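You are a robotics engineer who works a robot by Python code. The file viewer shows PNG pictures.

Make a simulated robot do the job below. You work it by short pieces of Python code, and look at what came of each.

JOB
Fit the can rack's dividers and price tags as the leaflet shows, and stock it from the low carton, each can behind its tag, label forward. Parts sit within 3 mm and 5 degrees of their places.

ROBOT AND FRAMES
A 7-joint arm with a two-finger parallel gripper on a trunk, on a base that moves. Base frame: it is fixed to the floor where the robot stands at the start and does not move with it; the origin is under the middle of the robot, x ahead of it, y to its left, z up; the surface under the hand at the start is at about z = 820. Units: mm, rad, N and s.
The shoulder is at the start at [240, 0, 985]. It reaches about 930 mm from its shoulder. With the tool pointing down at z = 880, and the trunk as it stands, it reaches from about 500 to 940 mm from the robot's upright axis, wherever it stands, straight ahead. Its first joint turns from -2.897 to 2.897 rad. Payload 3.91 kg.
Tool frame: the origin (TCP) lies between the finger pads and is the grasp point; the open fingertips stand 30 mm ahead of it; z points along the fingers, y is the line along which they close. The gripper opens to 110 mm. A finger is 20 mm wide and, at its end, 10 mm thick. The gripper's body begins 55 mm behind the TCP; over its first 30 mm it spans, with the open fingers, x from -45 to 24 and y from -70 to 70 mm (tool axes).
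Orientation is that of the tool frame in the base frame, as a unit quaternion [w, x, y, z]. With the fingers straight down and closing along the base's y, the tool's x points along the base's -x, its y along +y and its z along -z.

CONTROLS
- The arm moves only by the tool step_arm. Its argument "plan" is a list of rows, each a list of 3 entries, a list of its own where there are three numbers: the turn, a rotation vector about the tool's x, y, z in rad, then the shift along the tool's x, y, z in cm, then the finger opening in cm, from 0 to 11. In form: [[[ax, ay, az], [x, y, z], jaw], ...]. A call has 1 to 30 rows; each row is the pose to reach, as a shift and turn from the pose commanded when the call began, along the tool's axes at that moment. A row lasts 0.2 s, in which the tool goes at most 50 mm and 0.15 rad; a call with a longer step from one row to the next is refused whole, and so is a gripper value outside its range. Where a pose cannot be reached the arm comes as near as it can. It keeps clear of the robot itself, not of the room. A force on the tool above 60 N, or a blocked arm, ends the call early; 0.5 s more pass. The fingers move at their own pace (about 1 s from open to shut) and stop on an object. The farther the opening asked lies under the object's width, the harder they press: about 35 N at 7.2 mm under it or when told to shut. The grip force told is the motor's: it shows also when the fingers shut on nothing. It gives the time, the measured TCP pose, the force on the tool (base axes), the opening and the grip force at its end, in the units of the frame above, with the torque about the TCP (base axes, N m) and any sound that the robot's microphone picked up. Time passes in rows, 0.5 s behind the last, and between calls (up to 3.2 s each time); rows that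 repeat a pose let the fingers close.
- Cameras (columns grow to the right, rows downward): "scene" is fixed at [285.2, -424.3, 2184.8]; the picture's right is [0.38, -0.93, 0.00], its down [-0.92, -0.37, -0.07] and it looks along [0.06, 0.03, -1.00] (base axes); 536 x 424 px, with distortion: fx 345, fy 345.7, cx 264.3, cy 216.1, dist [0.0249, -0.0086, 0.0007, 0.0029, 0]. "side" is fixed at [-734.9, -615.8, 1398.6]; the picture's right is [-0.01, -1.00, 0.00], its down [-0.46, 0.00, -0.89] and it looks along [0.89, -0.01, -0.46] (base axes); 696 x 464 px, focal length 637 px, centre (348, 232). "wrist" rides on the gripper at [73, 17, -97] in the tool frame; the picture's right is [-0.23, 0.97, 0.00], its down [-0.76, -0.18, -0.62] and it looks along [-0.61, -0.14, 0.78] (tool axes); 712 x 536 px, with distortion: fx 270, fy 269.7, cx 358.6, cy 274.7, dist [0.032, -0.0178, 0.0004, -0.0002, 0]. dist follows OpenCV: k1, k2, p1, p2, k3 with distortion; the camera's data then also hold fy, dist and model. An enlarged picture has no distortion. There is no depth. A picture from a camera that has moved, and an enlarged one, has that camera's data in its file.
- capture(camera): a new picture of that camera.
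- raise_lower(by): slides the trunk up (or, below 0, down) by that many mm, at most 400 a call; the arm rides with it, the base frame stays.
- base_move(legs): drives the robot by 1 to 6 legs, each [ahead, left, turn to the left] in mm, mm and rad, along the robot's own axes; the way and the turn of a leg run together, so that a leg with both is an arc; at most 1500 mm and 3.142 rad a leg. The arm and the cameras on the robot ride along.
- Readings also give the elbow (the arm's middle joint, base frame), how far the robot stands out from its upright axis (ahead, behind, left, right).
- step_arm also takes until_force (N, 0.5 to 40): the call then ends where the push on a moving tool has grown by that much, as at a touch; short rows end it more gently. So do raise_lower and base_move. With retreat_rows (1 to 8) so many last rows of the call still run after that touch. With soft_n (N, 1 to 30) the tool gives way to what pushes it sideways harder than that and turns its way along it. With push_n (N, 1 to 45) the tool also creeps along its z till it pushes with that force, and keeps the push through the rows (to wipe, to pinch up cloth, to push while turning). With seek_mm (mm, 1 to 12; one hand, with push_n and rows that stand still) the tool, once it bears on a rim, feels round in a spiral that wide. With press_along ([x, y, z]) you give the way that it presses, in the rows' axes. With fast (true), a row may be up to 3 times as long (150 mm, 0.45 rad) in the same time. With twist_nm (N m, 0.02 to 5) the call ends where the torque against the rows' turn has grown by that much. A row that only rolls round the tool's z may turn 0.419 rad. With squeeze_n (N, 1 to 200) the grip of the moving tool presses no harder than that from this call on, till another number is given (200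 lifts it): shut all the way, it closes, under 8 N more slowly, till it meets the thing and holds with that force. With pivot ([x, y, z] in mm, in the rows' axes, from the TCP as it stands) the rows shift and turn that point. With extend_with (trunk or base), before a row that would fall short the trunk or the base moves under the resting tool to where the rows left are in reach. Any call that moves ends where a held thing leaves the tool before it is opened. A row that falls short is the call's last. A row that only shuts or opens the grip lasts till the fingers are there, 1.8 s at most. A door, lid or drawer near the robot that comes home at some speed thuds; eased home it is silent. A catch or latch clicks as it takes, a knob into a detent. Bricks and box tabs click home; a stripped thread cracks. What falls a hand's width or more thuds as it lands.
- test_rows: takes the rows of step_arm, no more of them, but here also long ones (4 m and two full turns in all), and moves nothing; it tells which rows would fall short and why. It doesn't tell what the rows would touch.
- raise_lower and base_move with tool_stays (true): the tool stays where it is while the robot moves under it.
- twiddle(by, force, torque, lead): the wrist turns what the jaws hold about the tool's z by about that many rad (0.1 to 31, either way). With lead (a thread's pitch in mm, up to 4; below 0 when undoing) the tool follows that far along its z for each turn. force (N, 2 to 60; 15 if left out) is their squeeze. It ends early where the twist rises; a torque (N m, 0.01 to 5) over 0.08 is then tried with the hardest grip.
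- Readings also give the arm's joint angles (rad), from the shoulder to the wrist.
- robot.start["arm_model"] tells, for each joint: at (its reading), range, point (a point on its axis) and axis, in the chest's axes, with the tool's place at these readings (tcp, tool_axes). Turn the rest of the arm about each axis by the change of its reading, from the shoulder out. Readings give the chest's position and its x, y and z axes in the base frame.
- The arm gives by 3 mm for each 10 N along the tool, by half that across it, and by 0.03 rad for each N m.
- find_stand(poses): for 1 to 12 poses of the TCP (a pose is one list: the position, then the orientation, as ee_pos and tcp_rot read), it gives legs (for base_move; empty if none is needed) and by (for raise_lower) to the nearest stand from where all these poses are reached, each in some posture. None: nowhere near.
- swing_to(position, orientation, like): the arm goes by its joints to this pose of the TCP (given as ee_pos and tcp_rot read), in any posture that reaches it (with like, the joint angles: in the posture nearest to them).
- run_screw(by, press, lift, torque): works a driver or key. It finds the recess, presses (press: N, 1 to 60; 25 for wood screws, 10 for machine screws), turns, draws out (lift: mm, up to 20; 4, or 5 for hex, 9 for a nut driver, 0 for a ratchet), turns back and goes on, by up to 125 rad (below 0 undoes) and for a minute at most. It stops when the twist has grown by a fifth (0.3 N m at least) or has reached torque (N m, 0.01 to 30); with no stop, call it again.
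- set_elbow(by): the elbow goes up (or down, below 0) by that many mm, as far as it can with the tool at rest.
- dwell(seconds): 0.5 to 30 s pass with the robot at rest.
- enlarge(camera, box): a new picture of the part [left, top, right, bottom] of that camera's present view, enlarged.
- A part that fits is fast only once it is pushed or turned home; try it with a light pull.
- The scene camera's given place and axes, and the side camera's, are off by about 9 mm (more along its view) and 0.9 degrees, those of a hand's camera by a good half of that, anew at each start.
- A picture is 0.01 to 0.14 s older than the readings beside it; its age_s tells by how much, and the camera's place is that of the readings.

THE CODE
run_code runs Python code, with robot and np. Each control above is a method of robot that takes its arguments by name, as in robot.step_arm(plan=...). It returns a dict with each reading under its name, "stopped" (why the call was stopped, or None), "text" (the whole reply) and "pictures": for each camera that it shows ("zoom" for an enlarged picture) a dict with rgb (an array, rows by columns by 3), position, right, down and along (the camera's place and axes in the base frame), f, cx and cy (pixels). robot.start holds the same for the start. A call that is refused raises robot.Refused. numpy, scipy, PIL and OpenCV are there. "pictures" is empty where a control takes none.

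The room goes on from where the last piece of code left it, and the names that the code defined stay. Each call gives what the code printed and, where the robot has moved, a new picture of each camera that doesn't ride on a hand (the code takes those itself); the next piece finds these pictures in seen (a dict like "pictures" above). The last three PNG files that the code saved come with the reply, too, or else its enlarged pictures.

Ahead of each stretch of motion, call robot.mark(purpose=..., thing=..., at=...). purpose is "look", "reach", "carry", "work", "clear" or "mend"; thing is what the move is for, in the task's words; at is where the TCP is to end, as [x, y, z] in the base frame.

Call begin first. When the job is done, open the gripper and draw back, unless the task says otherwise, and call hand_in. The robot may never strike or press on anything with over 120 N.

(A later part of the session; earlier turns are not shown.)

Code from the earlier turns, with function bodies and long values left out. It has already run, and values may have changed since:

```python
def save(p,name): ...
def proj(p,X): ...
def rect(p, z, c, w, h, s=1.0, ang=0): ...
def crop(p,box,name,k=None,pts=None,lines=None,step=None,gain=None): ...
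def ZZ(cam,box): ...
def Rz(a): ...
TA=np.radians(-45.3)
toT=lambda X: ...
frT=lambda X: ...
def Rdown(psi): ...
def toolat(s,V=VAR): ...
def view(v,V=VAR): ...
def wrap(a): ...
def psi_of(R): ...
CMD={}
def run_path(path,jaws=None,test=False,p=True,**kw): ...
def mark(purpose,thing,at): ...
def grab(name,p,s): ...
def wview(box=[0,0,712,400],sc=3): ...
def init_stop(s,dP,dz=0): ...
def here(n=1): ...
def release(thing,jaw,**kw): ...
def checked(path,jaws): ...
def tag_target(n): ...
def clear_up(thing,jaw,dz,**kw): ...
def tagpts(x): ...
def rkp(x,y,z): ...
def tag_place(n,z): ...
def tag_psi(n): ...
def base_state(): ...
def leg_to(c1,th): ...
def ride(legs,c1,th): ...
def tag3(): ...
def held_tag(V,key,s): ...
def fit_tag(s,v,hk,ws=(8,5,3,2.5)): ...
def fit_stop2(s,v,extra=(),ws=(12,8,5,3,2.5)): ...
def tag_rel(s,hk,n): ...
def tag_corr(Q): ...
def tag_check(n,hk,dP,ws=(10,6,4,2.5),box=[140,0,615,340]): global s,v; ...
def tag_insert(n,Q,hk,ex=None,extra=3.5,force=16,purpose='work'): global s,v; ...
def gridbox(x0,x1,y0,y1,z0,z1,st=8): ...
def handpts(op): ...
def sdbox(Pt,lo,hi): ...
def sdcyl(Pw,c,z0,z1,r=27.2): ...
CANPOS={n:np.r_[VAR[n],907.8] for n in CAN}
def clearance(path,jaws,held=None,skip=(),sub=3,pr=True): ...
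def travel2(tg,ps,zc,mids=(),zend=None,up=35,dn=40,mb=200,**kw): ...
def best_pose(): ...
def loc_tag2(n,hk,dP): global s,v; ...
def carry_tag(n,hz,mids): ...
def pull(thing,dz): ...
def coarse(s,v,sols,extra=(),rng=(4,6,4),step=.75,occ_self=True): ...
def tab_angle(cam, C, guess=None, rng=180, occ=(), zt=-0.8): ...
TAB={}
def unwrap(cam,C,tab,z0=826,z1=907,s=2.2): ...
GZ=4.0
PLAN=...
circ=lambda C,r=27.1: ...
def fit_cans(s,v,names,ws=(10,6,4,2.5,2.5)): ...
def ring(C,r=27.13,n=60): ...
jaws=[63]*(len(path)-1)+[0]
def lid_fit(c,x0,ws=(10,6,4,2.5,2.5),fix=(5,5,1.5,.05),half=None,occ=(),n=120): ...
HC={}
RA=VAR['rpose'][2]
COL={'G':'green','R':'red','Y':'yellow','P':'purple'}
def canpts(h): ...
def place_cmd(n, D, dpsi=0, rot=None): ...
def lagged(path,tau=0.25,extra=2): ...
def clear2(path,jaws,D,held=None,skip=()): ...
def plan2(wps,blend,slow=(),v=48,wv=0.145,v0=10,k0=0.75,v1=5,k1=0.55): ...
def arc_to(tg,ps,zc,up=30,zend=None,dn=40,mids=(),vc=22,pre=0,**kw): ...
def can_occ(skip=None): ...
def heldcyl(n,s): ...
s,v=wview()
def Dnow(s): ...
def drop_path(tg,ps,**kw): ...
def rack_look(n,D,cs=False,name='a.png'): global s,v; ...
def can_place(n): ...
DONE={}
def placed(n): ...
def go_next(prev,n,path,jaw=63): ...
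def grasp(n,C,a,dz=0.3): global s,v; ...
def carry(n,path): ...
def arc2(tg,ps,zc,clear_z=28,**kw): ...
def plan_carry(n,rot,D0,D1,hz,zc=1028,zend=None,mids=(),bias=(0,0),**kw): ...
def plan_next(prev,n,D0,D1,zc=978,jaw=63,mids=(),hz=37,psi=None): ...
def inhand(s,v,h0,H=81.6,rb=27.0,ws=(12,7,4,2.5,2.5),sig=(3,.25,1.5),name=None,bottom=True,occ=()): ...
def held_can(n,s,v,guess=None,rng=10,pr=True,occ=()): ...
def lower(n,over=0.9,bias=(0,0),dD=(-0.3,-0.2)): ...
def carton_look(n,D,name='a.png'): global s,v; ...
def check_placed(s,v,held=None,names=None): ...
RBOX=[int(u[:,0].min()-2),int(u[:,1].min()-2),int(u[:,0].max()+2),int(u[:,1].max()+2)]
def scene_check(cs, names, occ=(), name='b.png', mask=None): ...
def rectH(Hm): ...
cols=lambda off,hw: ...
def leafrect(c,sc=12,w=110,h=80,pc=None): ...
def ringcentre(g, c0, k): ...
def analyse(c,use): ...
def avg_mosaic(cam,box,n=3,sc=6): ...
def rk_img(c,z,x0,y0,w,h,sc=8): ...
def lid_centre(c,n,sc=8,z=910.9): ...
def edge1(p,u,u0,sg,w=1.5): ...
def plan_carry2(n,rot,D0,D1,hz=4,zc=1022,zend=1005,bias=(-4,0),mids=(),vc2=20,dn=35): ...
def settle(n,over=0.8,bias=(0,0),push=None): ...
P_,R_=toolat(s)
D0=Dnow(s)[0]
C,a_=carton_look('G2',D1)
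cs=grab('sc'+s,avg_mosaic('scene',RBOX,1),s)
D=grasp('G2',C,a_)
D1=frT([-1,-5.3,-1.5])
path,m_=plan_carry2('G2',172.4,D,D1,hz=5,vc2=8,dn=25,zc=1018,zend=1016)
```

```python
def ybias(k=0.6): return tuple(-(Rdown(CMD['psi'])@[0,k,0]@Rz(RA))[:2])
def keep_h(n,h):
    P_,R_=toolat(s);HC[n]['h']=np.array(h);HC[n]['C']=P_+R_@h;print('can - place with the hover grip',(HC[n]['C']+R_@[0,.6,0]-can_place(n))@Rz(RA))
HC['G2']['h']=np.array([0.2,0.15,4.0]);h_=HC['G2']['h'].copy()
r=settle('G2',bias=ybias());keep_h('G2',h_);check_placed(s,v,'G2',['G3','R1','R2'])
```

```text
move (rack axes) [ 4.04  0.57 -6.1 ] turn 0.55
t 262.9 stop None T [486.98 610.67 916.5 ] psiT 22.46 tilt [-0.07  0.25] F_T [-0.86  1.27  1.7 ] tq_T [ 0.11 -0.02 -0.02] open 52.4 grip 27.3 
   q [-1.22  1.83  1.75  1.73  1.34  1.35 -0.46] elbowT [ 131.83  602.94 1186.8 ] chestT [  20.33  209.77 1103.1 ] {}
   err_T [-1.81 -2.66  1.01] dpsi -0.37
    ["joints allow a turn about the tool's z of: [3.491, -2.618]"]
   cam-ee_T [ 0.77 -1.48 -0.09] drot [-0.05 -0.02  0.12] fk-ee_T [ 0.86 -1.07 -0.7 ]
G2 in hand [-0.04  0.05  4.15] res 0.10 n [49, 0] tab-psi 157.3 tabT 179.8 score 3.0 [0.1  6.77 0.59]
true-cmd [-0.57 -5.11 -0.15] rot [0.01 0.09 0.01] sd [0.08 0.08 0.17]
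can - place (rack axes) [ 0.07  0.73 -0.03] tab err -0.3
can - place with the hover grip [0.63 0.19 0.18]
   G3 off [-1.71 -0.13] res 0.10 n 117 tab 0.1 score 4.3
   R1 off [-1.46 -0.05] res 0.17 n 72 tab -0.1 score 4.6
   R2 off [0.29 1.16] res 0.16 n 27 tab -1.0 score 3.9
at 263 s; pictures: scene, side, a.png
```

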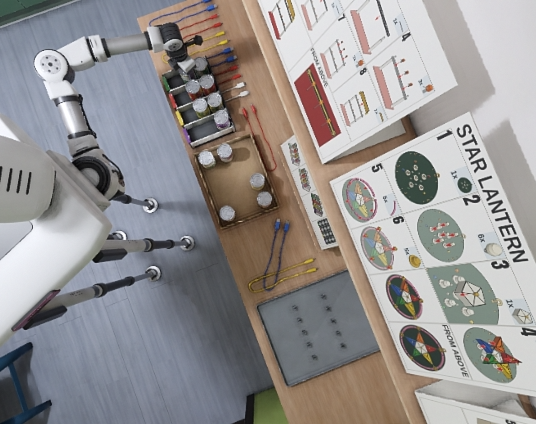

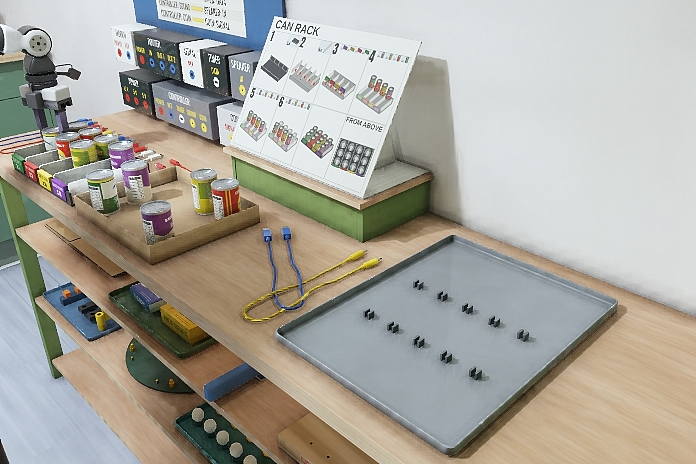

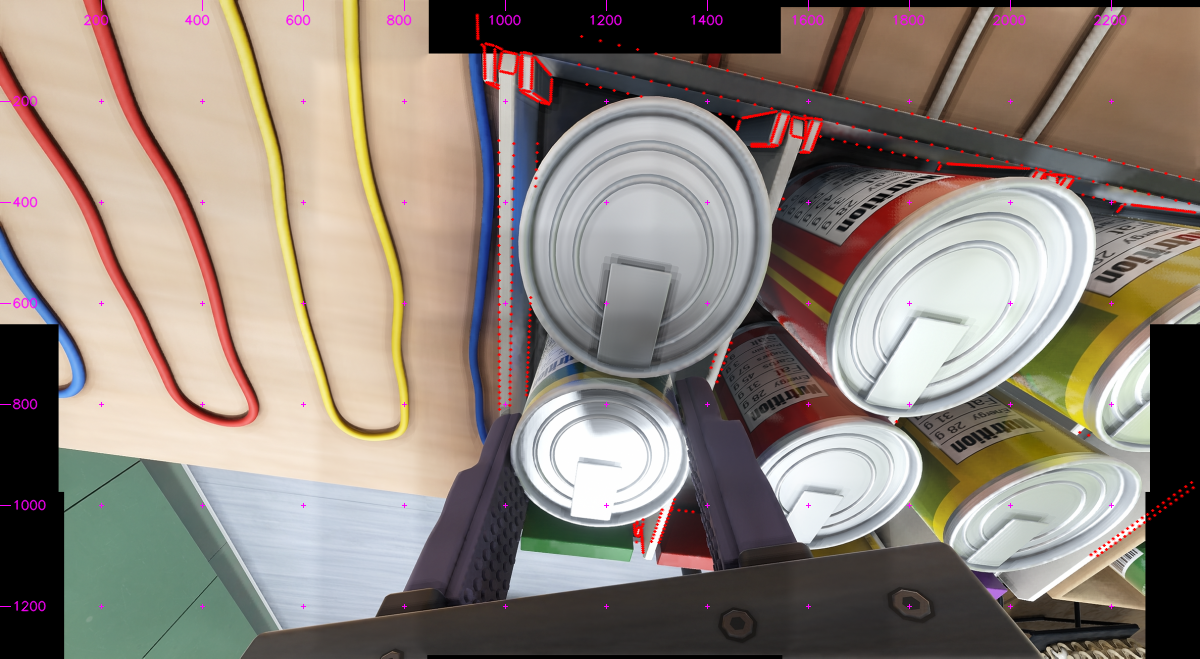

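```python
placed('G2');CANPOS['G3']=can_place('G3')+Rz(RA)@[-1.7,-.4,-.2];D0=Dnow(s)[0];D1=frT([-2.6,-4.3,1.5])
def plan_next(prev,n,D0,D1,zc=986,jaw=61,jaw2=66,mids=(),hz=37,psi=None):
    ps=TA+np.radians(dict(PLAN)[n] if psi is None else psi);tg=CANPOS[n]+[0,0,GZ+hz]-D1
    path=arc2(tg,ps,zc,up=22,zend=tg[2]+22,dn=22,vc=22,mids=mids);jaws=np.where(np.arange(len(path))<4,jaw,jaw2).astype(float)
    m=clear2(np.vstack([here(),path]),np.r_[jaw,jaws],D0,held=np.zeros((0,3)))
    checked(np.vstack([here(),path]),np.r_[jaw,jaws]);print(len(path),'rows');return path,jaws,m
def go_next(prev,n,path,jaws):
    release(COL[prev[0]]+' can',jaws[0])
    mark('reach',COL[n[0]]+' can',CANPOS[n]+[0,0,GZ]);return run_path(path,jaws)
path,jaws,m_=plan_next('G2','P1',D0,D1);assert m_>2.3
r=go_next('G2','P1',path,jaws)
C,a_=carton_look('P1',D1)
cs=grab('sc'+s,avg_mosaic('scene',RBOX,1),s);save(rect(cs,911,rkp(0,0,0),420,260,2.5,RA),'b.png')
```

```text
clear {'G2': (3.1, 0.0), 'R2': (4.4, 1.0), 'P1': (10.6, 19.0), 'divs': (12.8, 0.0), 'G3': (14.5, 0.0)} 
 lag  {'G2': (2.3, 3.3), 'R2': (4.4, 1.0), 'P1': (11.8, 21.0), 'divs': (12.8, 0.0), 'G3': (14.5, 0.0)}
18 rows
Traceback (most recent call last):
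  File "code141", line 10, in <module>
    path,jaws,m_=plan_next('G2','P1',D0,D1);assert m_>2.3
                                                   ^^^^^^
AssertionError
at 263 s; pictures: scene, side
```

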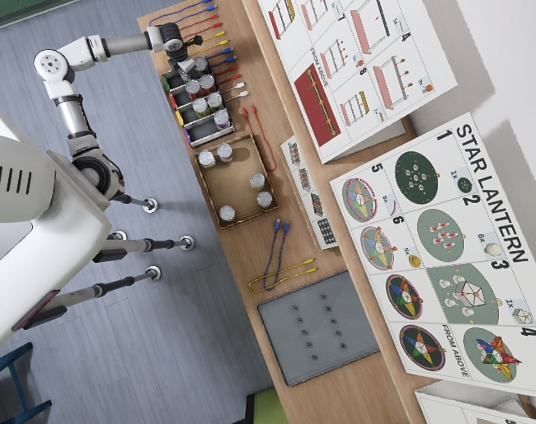

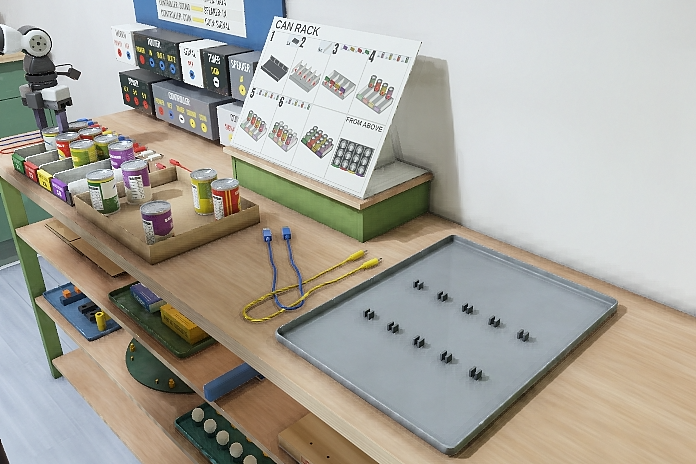

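```python
path,jaws,m_=plan_next('G2','P1',D0,D1,jaw=62.5,jaw2=67,zc=990);assert m_>2.8
r=go_next('G2','P1',path,jaws)
C,a_=carton_look('P1',D1)
cs=grab('sc'+s,avg_mosaic('scene',RBOX,1),s);save(rect(cs,911,rkp(0,0,0),420,260,2.5,RA),'b.png')
```

```text
clear {'G2': (3.9, 2.3), 'R2': (4.4, 1.0), 'P1': (10.9, 19.0), 'divs': (12.8, 0.0), 'G3': (14.7, 1.0)} 
 lag  {'G2': (3.3, 3.3), 'R2': (4.2, 3.3), 'P1': (12.0, 21.0), 'divs': (12.8, 0.0), 'G3': (14.7, 1.0)}
18 rows
    ['mean force: [1.19, -0.48, 1.71]', "joints allow a turn about the tool's z of: [3.491, -2.618]"]
t 267.8 stop None T [429.73  36.9  947.6 ] psiT 0.12 tilt [0. 0.] F_T [ 0.42 -0.14  0.  ] tq_T [ 0.04 -0.01  0.02] open 67.3 grip 0.1 
   q [-0.15  1.84  1.56  2.22  1.34  1.41 -1.66] elbowT [ 427.78  396.17 1200.6 ] chestT [  20.33  209.91 1102.8 ] {}
   err_T [-3.21 -5.    0.3 ] dpsi 0.12
    ["joints allow a turn about the tool's z of: [4.712, -1.396]"]
   cam-ee_T [-0.03  1.45  2.12] drot [-0.02  0.21 -0.12] fk-ee_T [0.27 0.68 0.52]
true-cmd [-2.32 -5.13  0.6 ] rot [-0.01  0.   -0.  ] sd [0.13 0.18 0.19]
P1 lid - model [-0.02  0.01 -0.  ] res 0.07 n 64 tabT -30.1 (was -30.0) score 2.8
at 268 s; pictures: scene, side, a.png, b.png
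```

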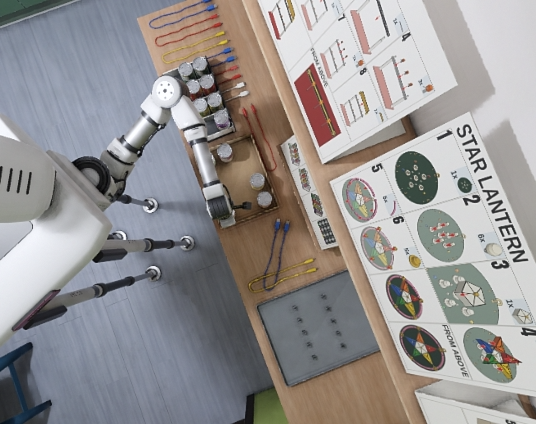

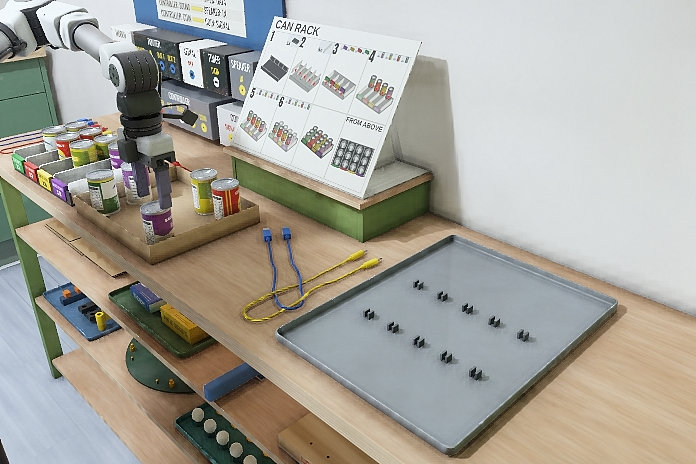

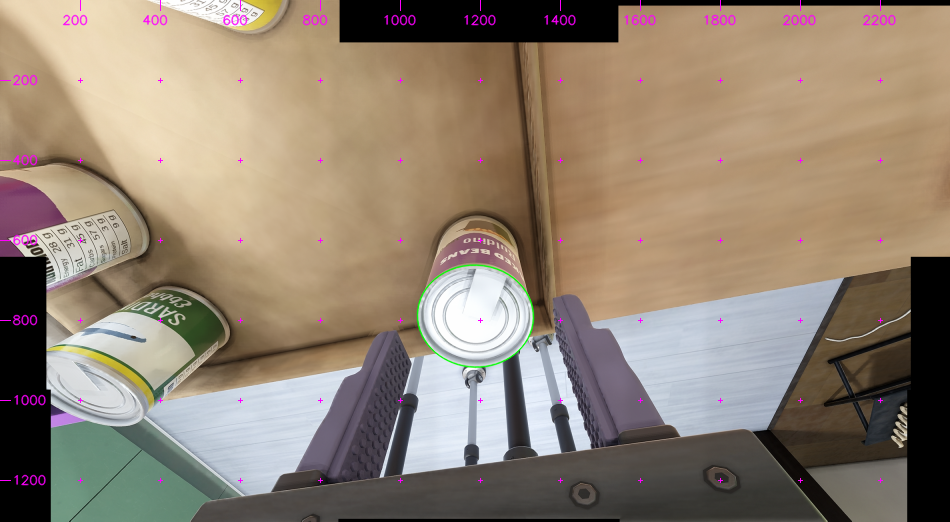

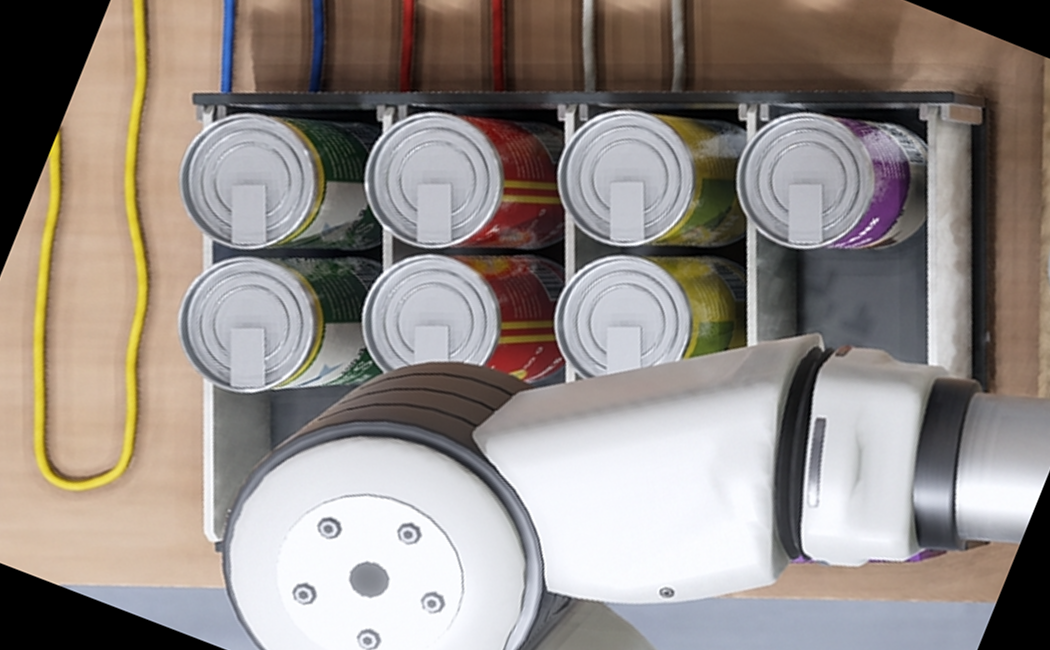

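```python
def grasp(n,C,a,dz=0.3):
    global s,v
    D,dps=Dnow(s);TAB[n]=a;tg=np.r_[C[:2],907.8]+[0,0,GZ-dz]-D;j0=CMD['jaw']
    path=drop_path(tg,CMD['psi']);path=np.vstack([path,path[-1:]]);jaws=[j0]*(len(path)-1)+[0]
    m=clear2(path[:-1],j0,D);assert m>2,m
    checked(path,jaws);mark('reach',COL[n[0]]+' can',CANPOS[n]+[0,0,GZ])
    r=run_path(path,jaws,squeeze_n=28);assert not r['stopped'] and 50<r['opening']<55
    s,v=wview();init_stop(s,D)
    names=[m for m in CANPOS if m!=n and m not in DONE and np.hypot(*(CANPOS[m]-CANPOS[n])[:2])<125]
    if names: fit_cans(s,v,names)
    C,a2=held_can(n,s,v);c=view(v)
    if HC[n]['sc']<2.6: HC[n]['da']=wrap(a-psi_of(toolat(s)[1]))
    crop(c,[0,0,3000,3000],'a.png',k=.35,lines=[proj(c,ring(CANPOS[m])) for m in names]+[proj(c,ring(C))]);return Dnow(s)[0]
scene_check(cs,['G3','G2','R1','Y1','P3'],mask=lambda p:(p[:,0]>20),name='b.png');
D=grasp('P1',C,a_)
D1=frT([-2.2,-4.3,-0.8])
path,m_=plan_carry2('P1',-150,D,D1,hz=5,vc2=8,dn=25,zc=1014,zend=1012)
print(np.c_[toT(path[:,:3]),np.degrees(path[:,3]-TA)])
```

```text
rack shift in this view [ 0.31 -0.71  0.36] n 398 res 0.33
   G3 off far [-1.9  -1.25] all [-1.75 -1.26] res 0.29 0.30 tab 0.4 score 2.7
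   G2 off far [-0.6 -0.7] all [-0.68 -0.66] res 0.30 0.34 tab 0.5 score 2.7
   R1 off far [-1.64  0.53] all [-1.67  0.58] res 0.06 0.10 tab -0.2 score 2.6
   Y1 off far [-1.02 -2.03] all [-1.04 -1.92] res 0.06 0.13 tab 0.4 score 2.7
   P3 off far [-2.21  0.83] all [-2.15  0.76] res 0.07 0.14 tab -0.3 score 2.6
clear {'P1': (6.2, 1.0), 'R3': (84.6, 4.0), 'Y3': (96.8, 4.0), 'riser': (166.0, 4.0), 'leaflet': (177.8, 4.0)} 
 lag  {'P1': (6.0, 1.7), 'R3': (86.2, 6.0), 'Y3': (98.2, 6.0), 'riser': (166.7, 6.0), 'leaflet': (178.6, 6.0)}
t 269.7 stop None T [428.59  38.87 912.2 ] psiT 0.12 tilt [0. 0.] F_T [ 0.22 -0.78  0.4 ] tq_T [-0.01 -0.01  0.02] open 52.4 grip 27.0 
   q [-0.13  1.81  1.65  2.23  1.43  1.37 -1.68] elbowT [ 432.88  393.94 1183.8 ] chestT [  20.33  209.91 1102.8 ] {}
   err_T [-4.06 -3.86  1.3 ] dpsi 0.12
    ["joints allow a turn about the tool's z of: [4.538, -1.396]"]
   cam-ee_T [ 1.43 -0.57  1.19] drot [-0.17  0.11  0.05] fk-ee_T [ 0.57  0.13 -0.39]
P1 in hand [0.82 0.07 4.  ] res 0.14 n [43, 40] tab-psi -29.4 tabT -29.2 score 2.7 [-0.23  6.87  1.67]
23 rows to [487.44 388.55 920.95] psiT -150.5 v 29.0
clear {'P3': (6.4, 20.0), 'divs': (7.3, 20.3), 'Y2': (12.6, 23.0), 'G1': (19.3, 13.3), 'P2': (19.3, 13.3)} 
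 lag  {'divs': (4.9, 21.3), 'P3': (6.5, 25.0), 'Y2': (12.8, 25.0), 'G1': (19.1, 14.7), 'P2': (19.1, 14.7)}
clear {'P3': (6.3, 20.7), 'divs': (8.1, 20.3), 'Y2': (11.3, 23.0), 'Y1': (40.9, 19.7), 'R2': (74.0, 23.0)} 
 lag  {'divs': (5.6, 21.3), 'P3': (6.3, 24.3), 'Y2': (12.0, 25.0), 'Y1': (41.1, 25.0), 'R2': (76.3, 25.0)}
[[ 432.65   42.73  925.14    0.  ]
 [ 432.65   42.73  951.27    0.  ]
 [ 432.65   42.73  979.38   -5.82]
 [ 433.76   49.75 1003.2   -14.14]
 [ 437.56   73.74 1011.91  -22.46]
 [ 441.95  101.42 1013.66  -30.77]
 [ 446.35  129.18 1013.5   -39.09]
 [ 450.74  156.94 1013.34  -47.41]
 [ 455.14  184.7  1013.18  -55.73]
 [ 459.54  212.45 1013.02  -64.04]
 [ 463.94  240.21 1012.86  -72.36]
 [ 468.33  267.97 1012.7   -80.68]
 [ 472.73  295.73 1012.54  -88.99]
 [ 477.08  323.2  1012.35  -97.31]
 [ 480.22  343.01 1011.37 -105.63]
 [ 482.14  355.14 1009.87 -113.95]
 [ 483.49  363.65 1008.14 -122.26]
 [ 485.42  375.82 1003.91 -130.58]
 [ 487.43  388.49  988.34 -138.9 ]
 [ 487.44  388.55  960.31 -147.22]
 [ 487.44  388.55  939.28 -150.54]
 [ 487.44  388.55  927.52 -150.54]
 [ 487.44  388.55  920.95 -150.54]]
at 270 s; pictures: scene, side, b.png, a.png
```

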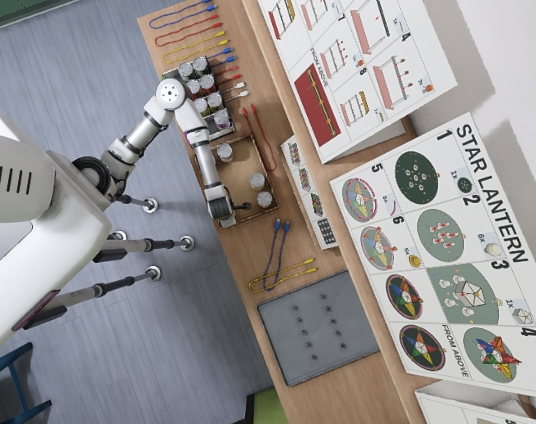

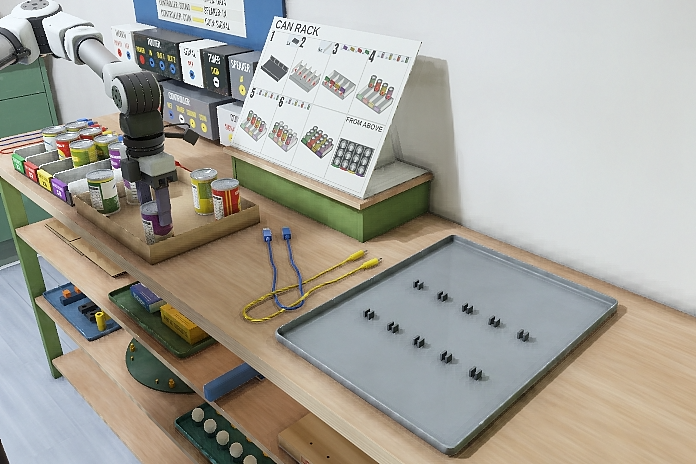

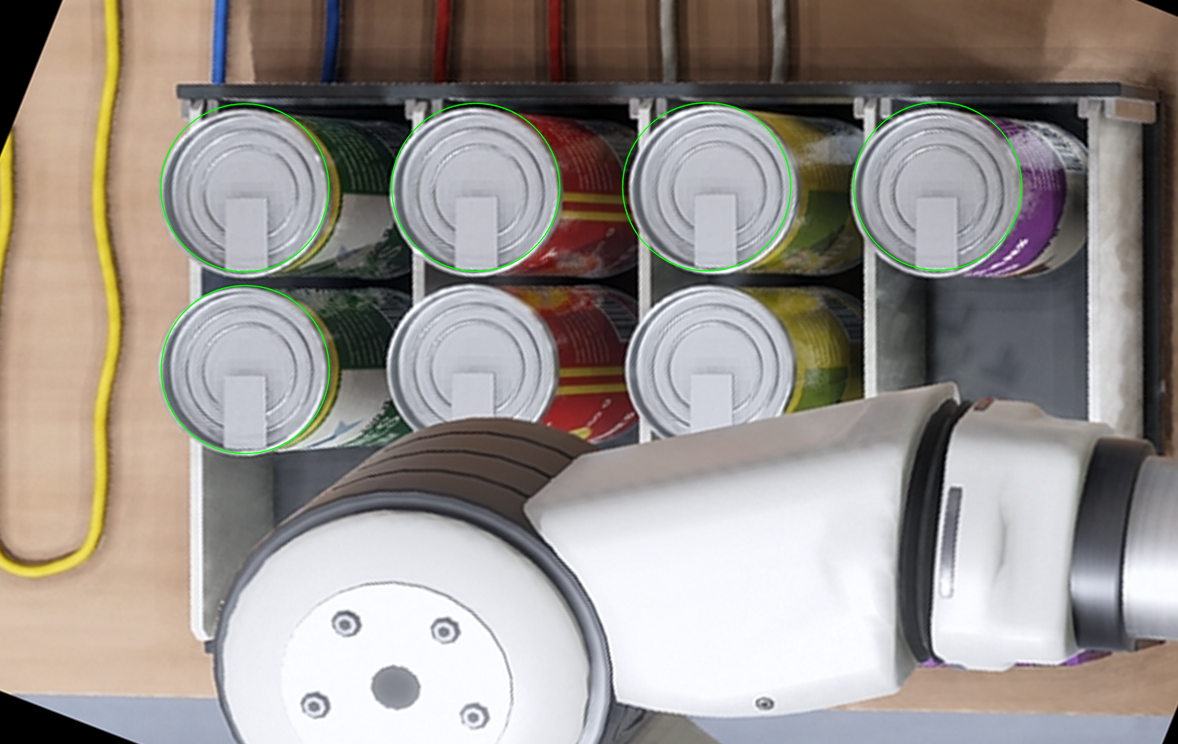

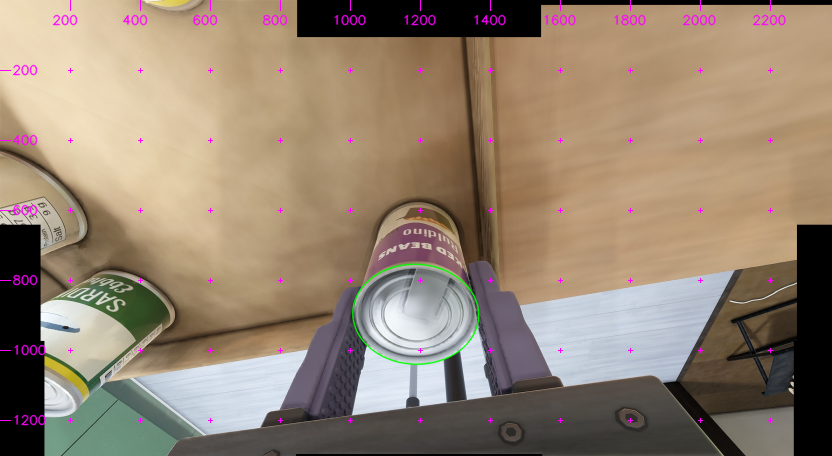

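```python
CANPOS['G2']=can_place('G2')+Rz(RA)@[-0.2,0.1,-.2]
r=carry('P1',path)
rack_look('P1',D1,cs=True,name='b.png');check_placed(s,v,'P1',['P3','Y1','Y2','R2'])
```

```text
t 274.7 stop None T [486.46 385.38 919.5 ] psiT -150.57 tilt [0.15 0.21] F_T [ 0.92  0.22 -1.9 ] tq_T [ 0.01 -0.01 -0.01] open 52.3 grip 26.6 
   q [-1.04  1.55  1.5   2.17  1.54  1.63  1.89] elbowT [ 191.95  600.29 1102.1 ] chestT [  19.97  210.97 1103.8 ] {}
   err_T [-0.98 -3.17 -1.45] dpsi -0.03
    ["joints allow a turn about the tool's z of: [1.047, -4.887]"]
   cam-ee_T [-0.95 -0.94  0.43] drot [-0.02 -0.03  0.17] fk-ee_T [-1.24  1.12  0.85]
P1 in hand [0.92 0.09 3.94] res 0.11 n [49, 40] tab-psi -29.9 tabT 179.5 score 2.8 [-0.04  6.82  1.81]
coarse [ 2.77  0.    0.   -1.    2.69  1.    0.   -1.  ] n 572
true-cmd [-1.89 -4.2  -1.55] rot [-0.09  0.01  0.  ] sd [0.14 0.11 0.17]
can - place (rack axes) [-3.78  0.05  4.32] tab err -0.6
at 275 s; pictures: scene, side, b.png
```

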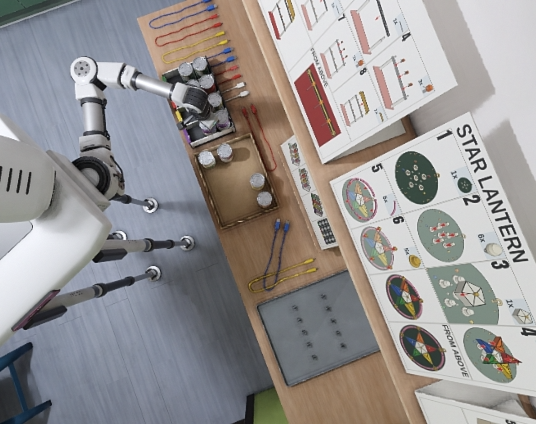

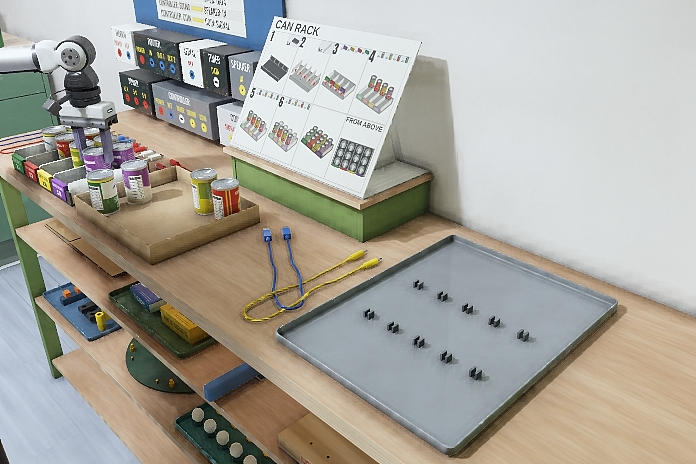

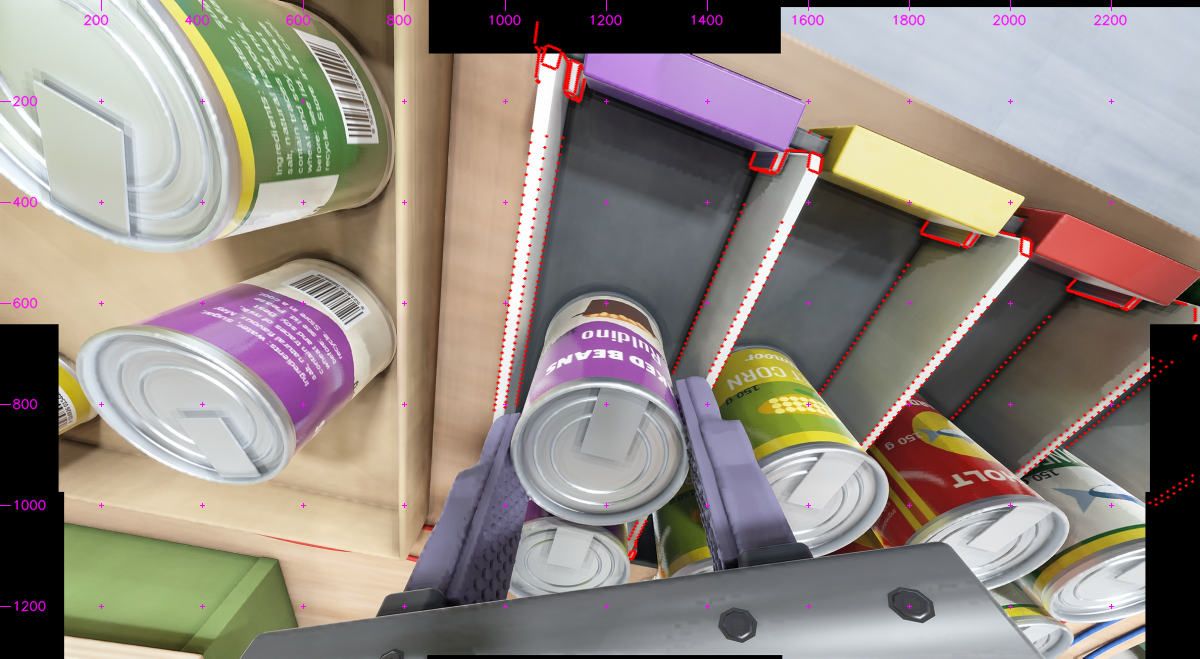

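```python
h_=HC['P1']['h'].copy()
r=settle('P1',bias=ybias(),push=4.5);keep_h('P1',h_)
save(ZZ('scene',[175,85,265,156]),'b.png')
```

```text
move (rack axes) [ 4.07 -0.58 -5.11] turn 0.56
t 275.6 stop None T [494.03 384.78 920.4 ] psiT -149.87 tilt [0.26 0.2 ] F_T [-0.77 -0.64 -1.5 ] tq_T [-0.02  0.02  0.  ] open 52.3 grip 27.1 
   q [-1.02  1.55  1.5   2.15  1.54  1.63  1.89] elbowT [ 199.45  598.63 1099.1 ] chestT [  19.83  210.97 1103.8 ] {}
   err_T [-1.98 -3.2   1.26] dpsi 0.11
    ["joints allow a turn about the tool's z of: [1.047, -4.887]"]
t 276.3 stop None T [489.78 386.32 916.5 ] psiT -150.10 tilt [0.24 0.08] F_T [ 0.78 -0.07 -2.3 ] tq_T [-0.01 -0.01 -0.02] open 52.3 grip 27.1 
   q [-1.03  1.55  1.51  2.16  1.55  1.63  1.89] elbowT [ 198.82  599.12 1097.8 ] chestT [  19.97  210.97 1103.8 ] {}
   err_T [-1.73 -1.66  0.66] dpsi -0.12
    ["joints allow a turn about the tool's z of: [1.047, -4.887]"]
   cam-ee_T [ 0.57 -2.74  1.63] drot [0.04 0.01 0.02] fk-ee_T [ 0.01 -0.13 -0.13]
P1 in hand [ 0.2  -0.07  4.58] res 0.24 n [49, 40] tab-psi -30.0 tabT 179.9 score 2.9 [0.09 6.87 2.04]
true-cmd [-1.49 -3.88 -0.52] rot [-0.01 -0.1   0.09] sd [0.13 0.11 0.22]
can - place (rack axes) [ 1.41  0.01 -0.42] tab err -0.1
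can - place with the hover grip [0.4  0.31 0.22]
at 276 s; pictures: scene, side, a.png, b.png
```

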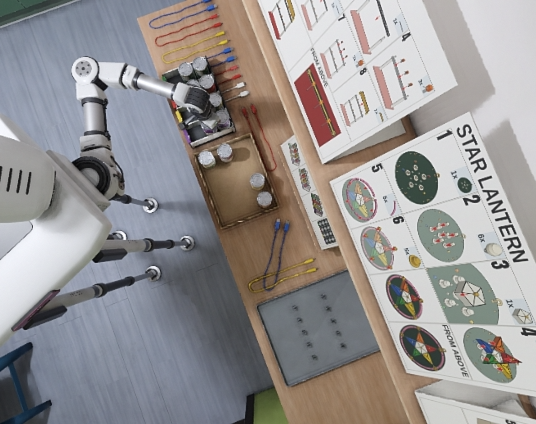

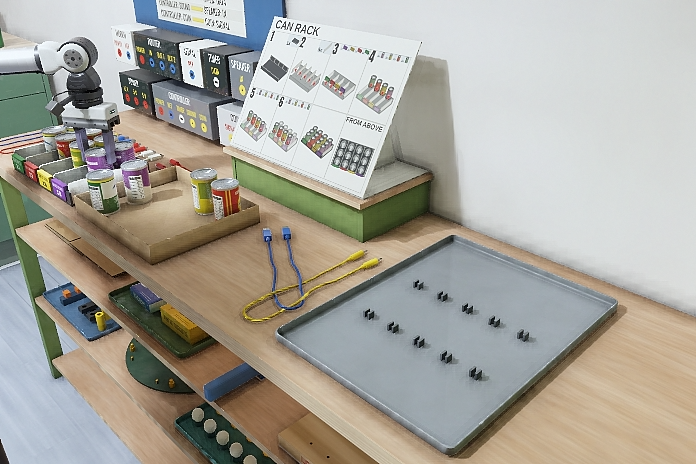

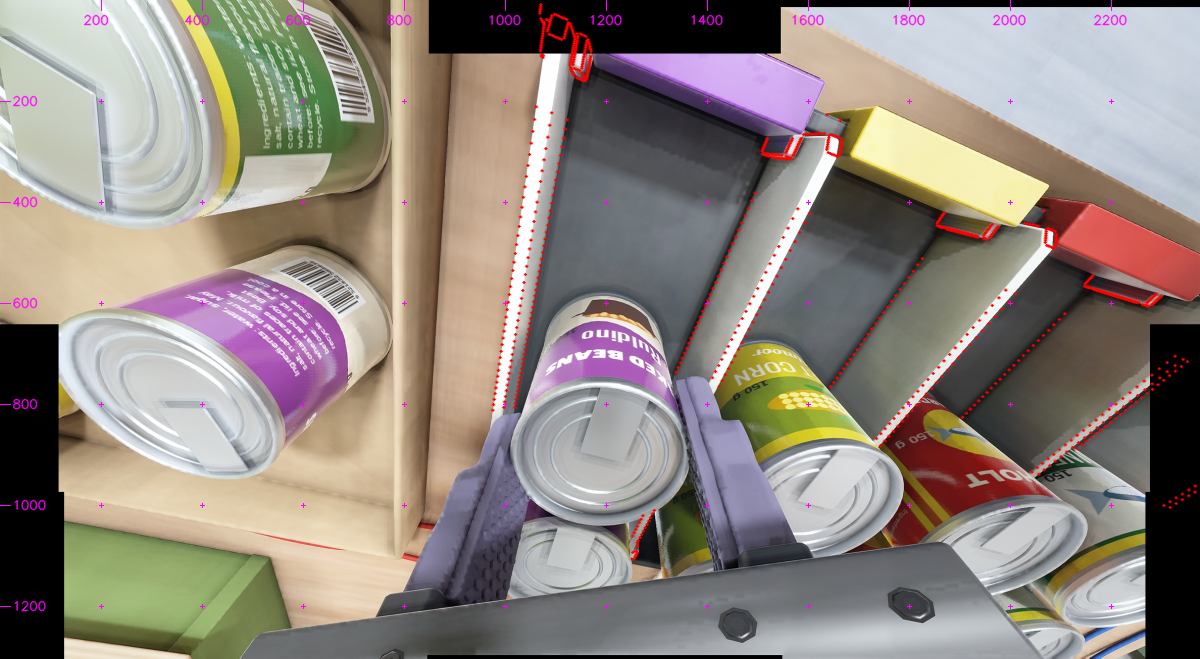

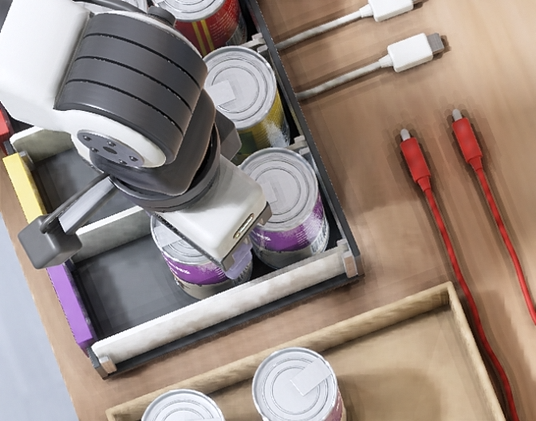

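```python
mark('carry','purple can',can_place('P1')+[0,0,GZ])
r=run_path(np.array([np.r_[CMD['P']+[0,0,-1.3],CMD['psi']]]),0)
placed('P1');CANPOS['P1'][2]=910.9;CANPOS['P3']=can_place('P3')+Rz(RA)@[0,.8,-.2];D0=frT([-1.5,-3.9,0]);D1=frT([-2.2,-4.5,0.5])
path,jaws,m_=plan_next('P1','P2',D0,D1,jaw=62.5,jaw2=67,zc=986);assert m_>2.6
r=go_next('P1','P2',path,jaws)
C,a_=carton_look('P2',D1)
cs=grab('sc'+s,avg_mosaic('scene',RBOX,1),s);save(rect(cs,911,rkp(0,0,0),420,260,2.5,RA),'b.png')
```

```text
t 276.6 stop None T [488.86 385.11 916.1 ] psiT -149.99 tilt [ 0.23 -0.03] F_T [ 0.43 -0.42  1.5 ] tq_T [ 0.04 -0.02  0.01] open 52.3 grip 26.7 
   q [-1.03  1.55  1.51  2.16  1.55  1.63  1.89] elbowT [ 198.82  599.12 1097.8 ] chestT [  19.83  210.82 1103.9 ] {}
   err_T [-2.65 -2.87  1.56] dpsi -0.00
    ["joints allow a turn about the tool's z of: [1.047, -4.887]"]
clear {'P1': (4.0, 2.3), 'Y2': (4.1, 0.0), 'P3': (11.8, 1.0), 'divs': (12.0, 0.0), 'P2': (12.2, 10.0)} 
 lag  {'P1': (3.1, 3.3), 'Y2': (4.1, 0.0), 'P3': (11.8, 1.0), 'divs': (12.0, 0.0), 'P2': (12.9, 12.0)}
9 rows
    ['mean force: [-0.22, -0.16, 0.28]', "joints allow a turn about the tool's z of: [1.047, -4.887]"]
t 280.1 stop None T [509.02 262.46 948.9 ] psiT -149.99 tilt [ 0.21 -0.14] F_T [-0.07  0.35 -0.2 ] tq_T [0. 0. 0.] open 67.2 grip 0.2 
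   q [-0.73  1.64  1.47  2.16  1.46  1.62  1.57] elbowT [ 300.45  554.54 1129.9 ] chestT [  19.76  210.89 1103.8 ] {}
   err_T [-3.37 -2.27  0.6 ] dpsi 0.01
    ["joints allow a turn about the tool's z of: [1.396, -4.712]"]
   cam-ee_T [ 1.91 -1.79  0.36] drot [0.14 0.09 0.17] fk-ee_T [ 0.58  0.93 -0.02]
true-cmd [-2.59 -4.76  1.08] rot [ 0.03  0.05 -0.02] sd [0.09 0.08 0.06]
P2 lid - model [0.01 0.   0.  ] res 0.10 n 74 tabT 16.7 (was 17.2) score 2.8
at 280 s; pictures: scene, side, a.png, b.png
```

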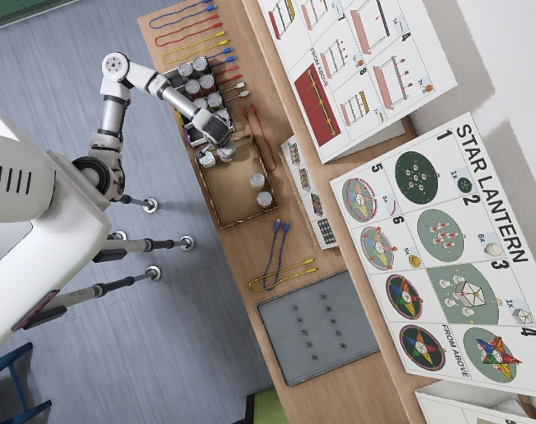

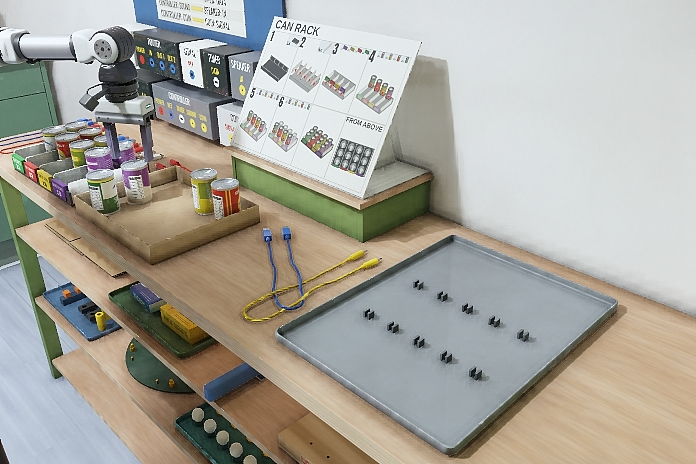

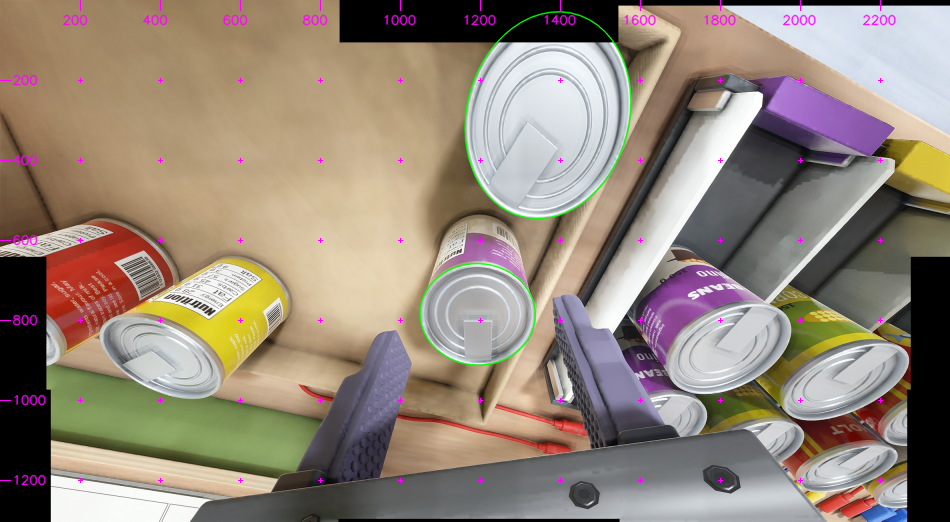

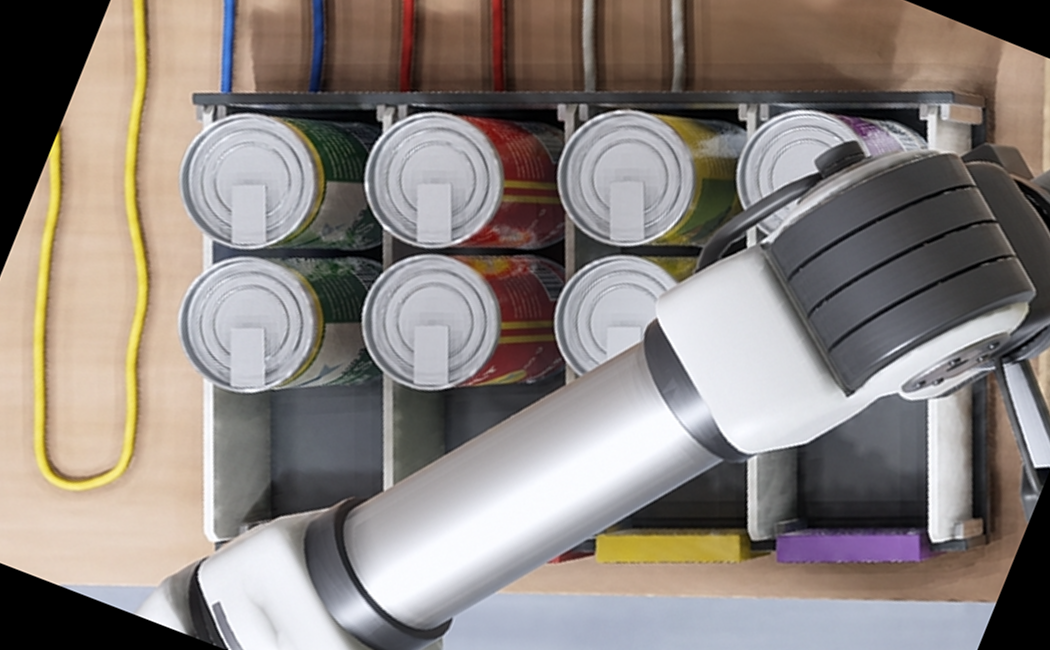

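```python
D=grasp('P2',C,a_)
D1=frT([-2.2,-4.2,-0.3])
def plan_carry3(n,rot,D0,D1,hz=47,zc=1012,zend=1012,bias=(-2.5,0),mids=(),vc2=9,dn=25):
    tg,ps=place_cmd(n,D1,rot=rot);hov=tg+Rz(RA)@[bias[0],bias[1],hz];dp=ps-CMD['psi'];p0=CMD['P'];ps0=CMD['psi']
    wps=[(np.r_[p0[:2],zc],ps0)]+[(np.r_[frT([*m_,0])[:2],zc],ps0) for m_ in mids]+[(np.r_[hov[:2]+(Rz(RA)@[-3,0,0])[:2],zend],ps0),(hov,ps0)]
    for vv in np.arange(48,8,-.5):
        path=plan2(wps,[(25,60)]+[200]*len(mids)+[(70,dn)],slow=[(1,22),(2+len(mids),vc2)],v=vv,v1=5,k1=.6)
        i0=int(np.argmax(path[:,2]-p0[2]>28))+1;w=np.ones(len(path)-i0);w[0]=.7;w[-1]=.3;w[-2]=.75
        if abs(dp)/w.sum()<=0.148: break
    path[i0:,3]+=dp*np.cumsum(w)/w.sum()
    print(len(path),'rows to',toT(hov),'psiT %.1f'%np.degrees(ps-TA),'v',vv)
    m=clear2(path,52.4,D0,held=canpts(HC[n]['h']),skip=(n,));m2=clear2(path,52.4,D1,held=canpts(HC[n]['h']),skip=[k_ for k_ in CANPOS if k_ not in DONE]);checked(path,0);return path,min(m,m2)
path,m_=plan_carry3('P2',163,D,D1,zc=1008,zend=1008)
print(np.c_[toT(path[:,:3]),np.degrees(path[:,3]-TA)])
```

```text
clear {'P2': (6.3, 4.0), 'G1': (26.5, 4.0), 'divs': (42.7, 4.0), 'P1': (47.5, 4.0), 'P3': (59.4, 4.0)} 
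 lag  {'P2': (6.3, 6.0), 'G1': (26.7, 6.0), 'divs': (43.1, 6.0), 'P1': (47.5, 6.0), 'P3': (61.0, 6.0)}
t 282.4 stop None T [510.3  261.48 910.3 ] psiT -149.99 tilt [ 0.23 -0.03] F_T [-0.78  0.07 -0.5 ] tq_T [-0.01  0.01  0.03] open 52.4 grip 26.8 
   q [-0.73  1.6   1.55  2.17  1.54  1.57  1.57] elbowT [ 301.9   560.41 1114.8 ] chestT [  19.83  210.97 1103.8 ] {}
   err_T [-2.5  -3.52 -0.12] dpsi 0.01
    ["joints allow a turn about the tool's z of: [1.396, -4.538]"]
   cam-ee_T [ 0.36 -0.13  0.29] drot [ 0.07 -0.03  0.13] fk-ee_T [-0.42  1.47  0.35]
true-cmd [-2.38 -4.57  0.51] rot [-0.01 -0.    0.01] sd [0.11 0.11 0.16]
P2 in hand [0.9  0.34 2.52] res 0.29 n [50, 40] tab-psi 166.8 tabT 16.8 score 3.6 [-0.09  6.89  1.32]
24 rows to [428.64 388.12 960.98] psiT 13.3 v 11.5
clear {'P1': (6.1, 19.7), 'divs': (9.0, 24.0), 'G1': (16.0, 9.7), 'Y2': (42.3, 24.0), 'P3': (49.6, 14.7)} 
 lag  {'P1': (4.7, 21.0), 'divs': (10.0, 26.0), 'G1': (14.3, 10.3), 'Y2': (42.4, 26.0), 'P3': (49.6, 16.0)}
clear {'P1': (5.4, 19.7), 'divs': (8.9, 24.0), 'Y2': (41.8, 24.0), 'P3': (49.1, 14.7), 'Y1': (85.0, 24.0)} 
 lag  {'P1': (4.0, 20.7), 'divs': (9.8, 26.0), 'Y2': (42.0, 26.0), 'P3': (49.0, 16.0), 'Y1': (85.1, 26.0)}
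[[ 512.8   264.99  921.67 -150.  ]
 [ 512.8   264.99  933.06 -150.  ]
 [ 512.8   264.99  944.45 -150.  ]
 [ 512.8   264.99  955.85 -144.21]
 [ 512.8   264.99  967.24 -135.95]
 [ 512.8   264.99  978.63 -127.68]
 [ 512.03  266.08  989.84 -119.41]
 [ 507.81  272.04  998.37 -111.14]
 [ 501.86  280.44 1003.18 -102.88]
 [ 495.47  289.47 1005.84  -94.61]
 [ 488.94  298.69 1007.27  -86.34]
 [ 482.37  307.97 1007.9   -78.07]
 [ 475.79  317.27 1008.    -69.81]
 [ 469.21  326.57 1008.    -61.54]
 [ 462.63  335.87 1007.95  -53.27]
 [ 456.07  345.17 1007.55  -45.  ]
 [ 449.55  354.46 1006.64  -36.74]
 [ 443.41  363.28 1005.1   -28.47]
 [ 437.54  371.79 1002.58  -20.2 ]
 [ 431.73  380.41  997.99  -11.93]
 [ 427.67  386.89  989.79   -3.67]
 [ 427.51  388.12  978.59    4.6 ]
 [ 428.21  388.12  967.73   10.8 ]
 [ 428.64  388.12  960.98   13.28]]
at 282 s; pictures: scene, side, a.png
```

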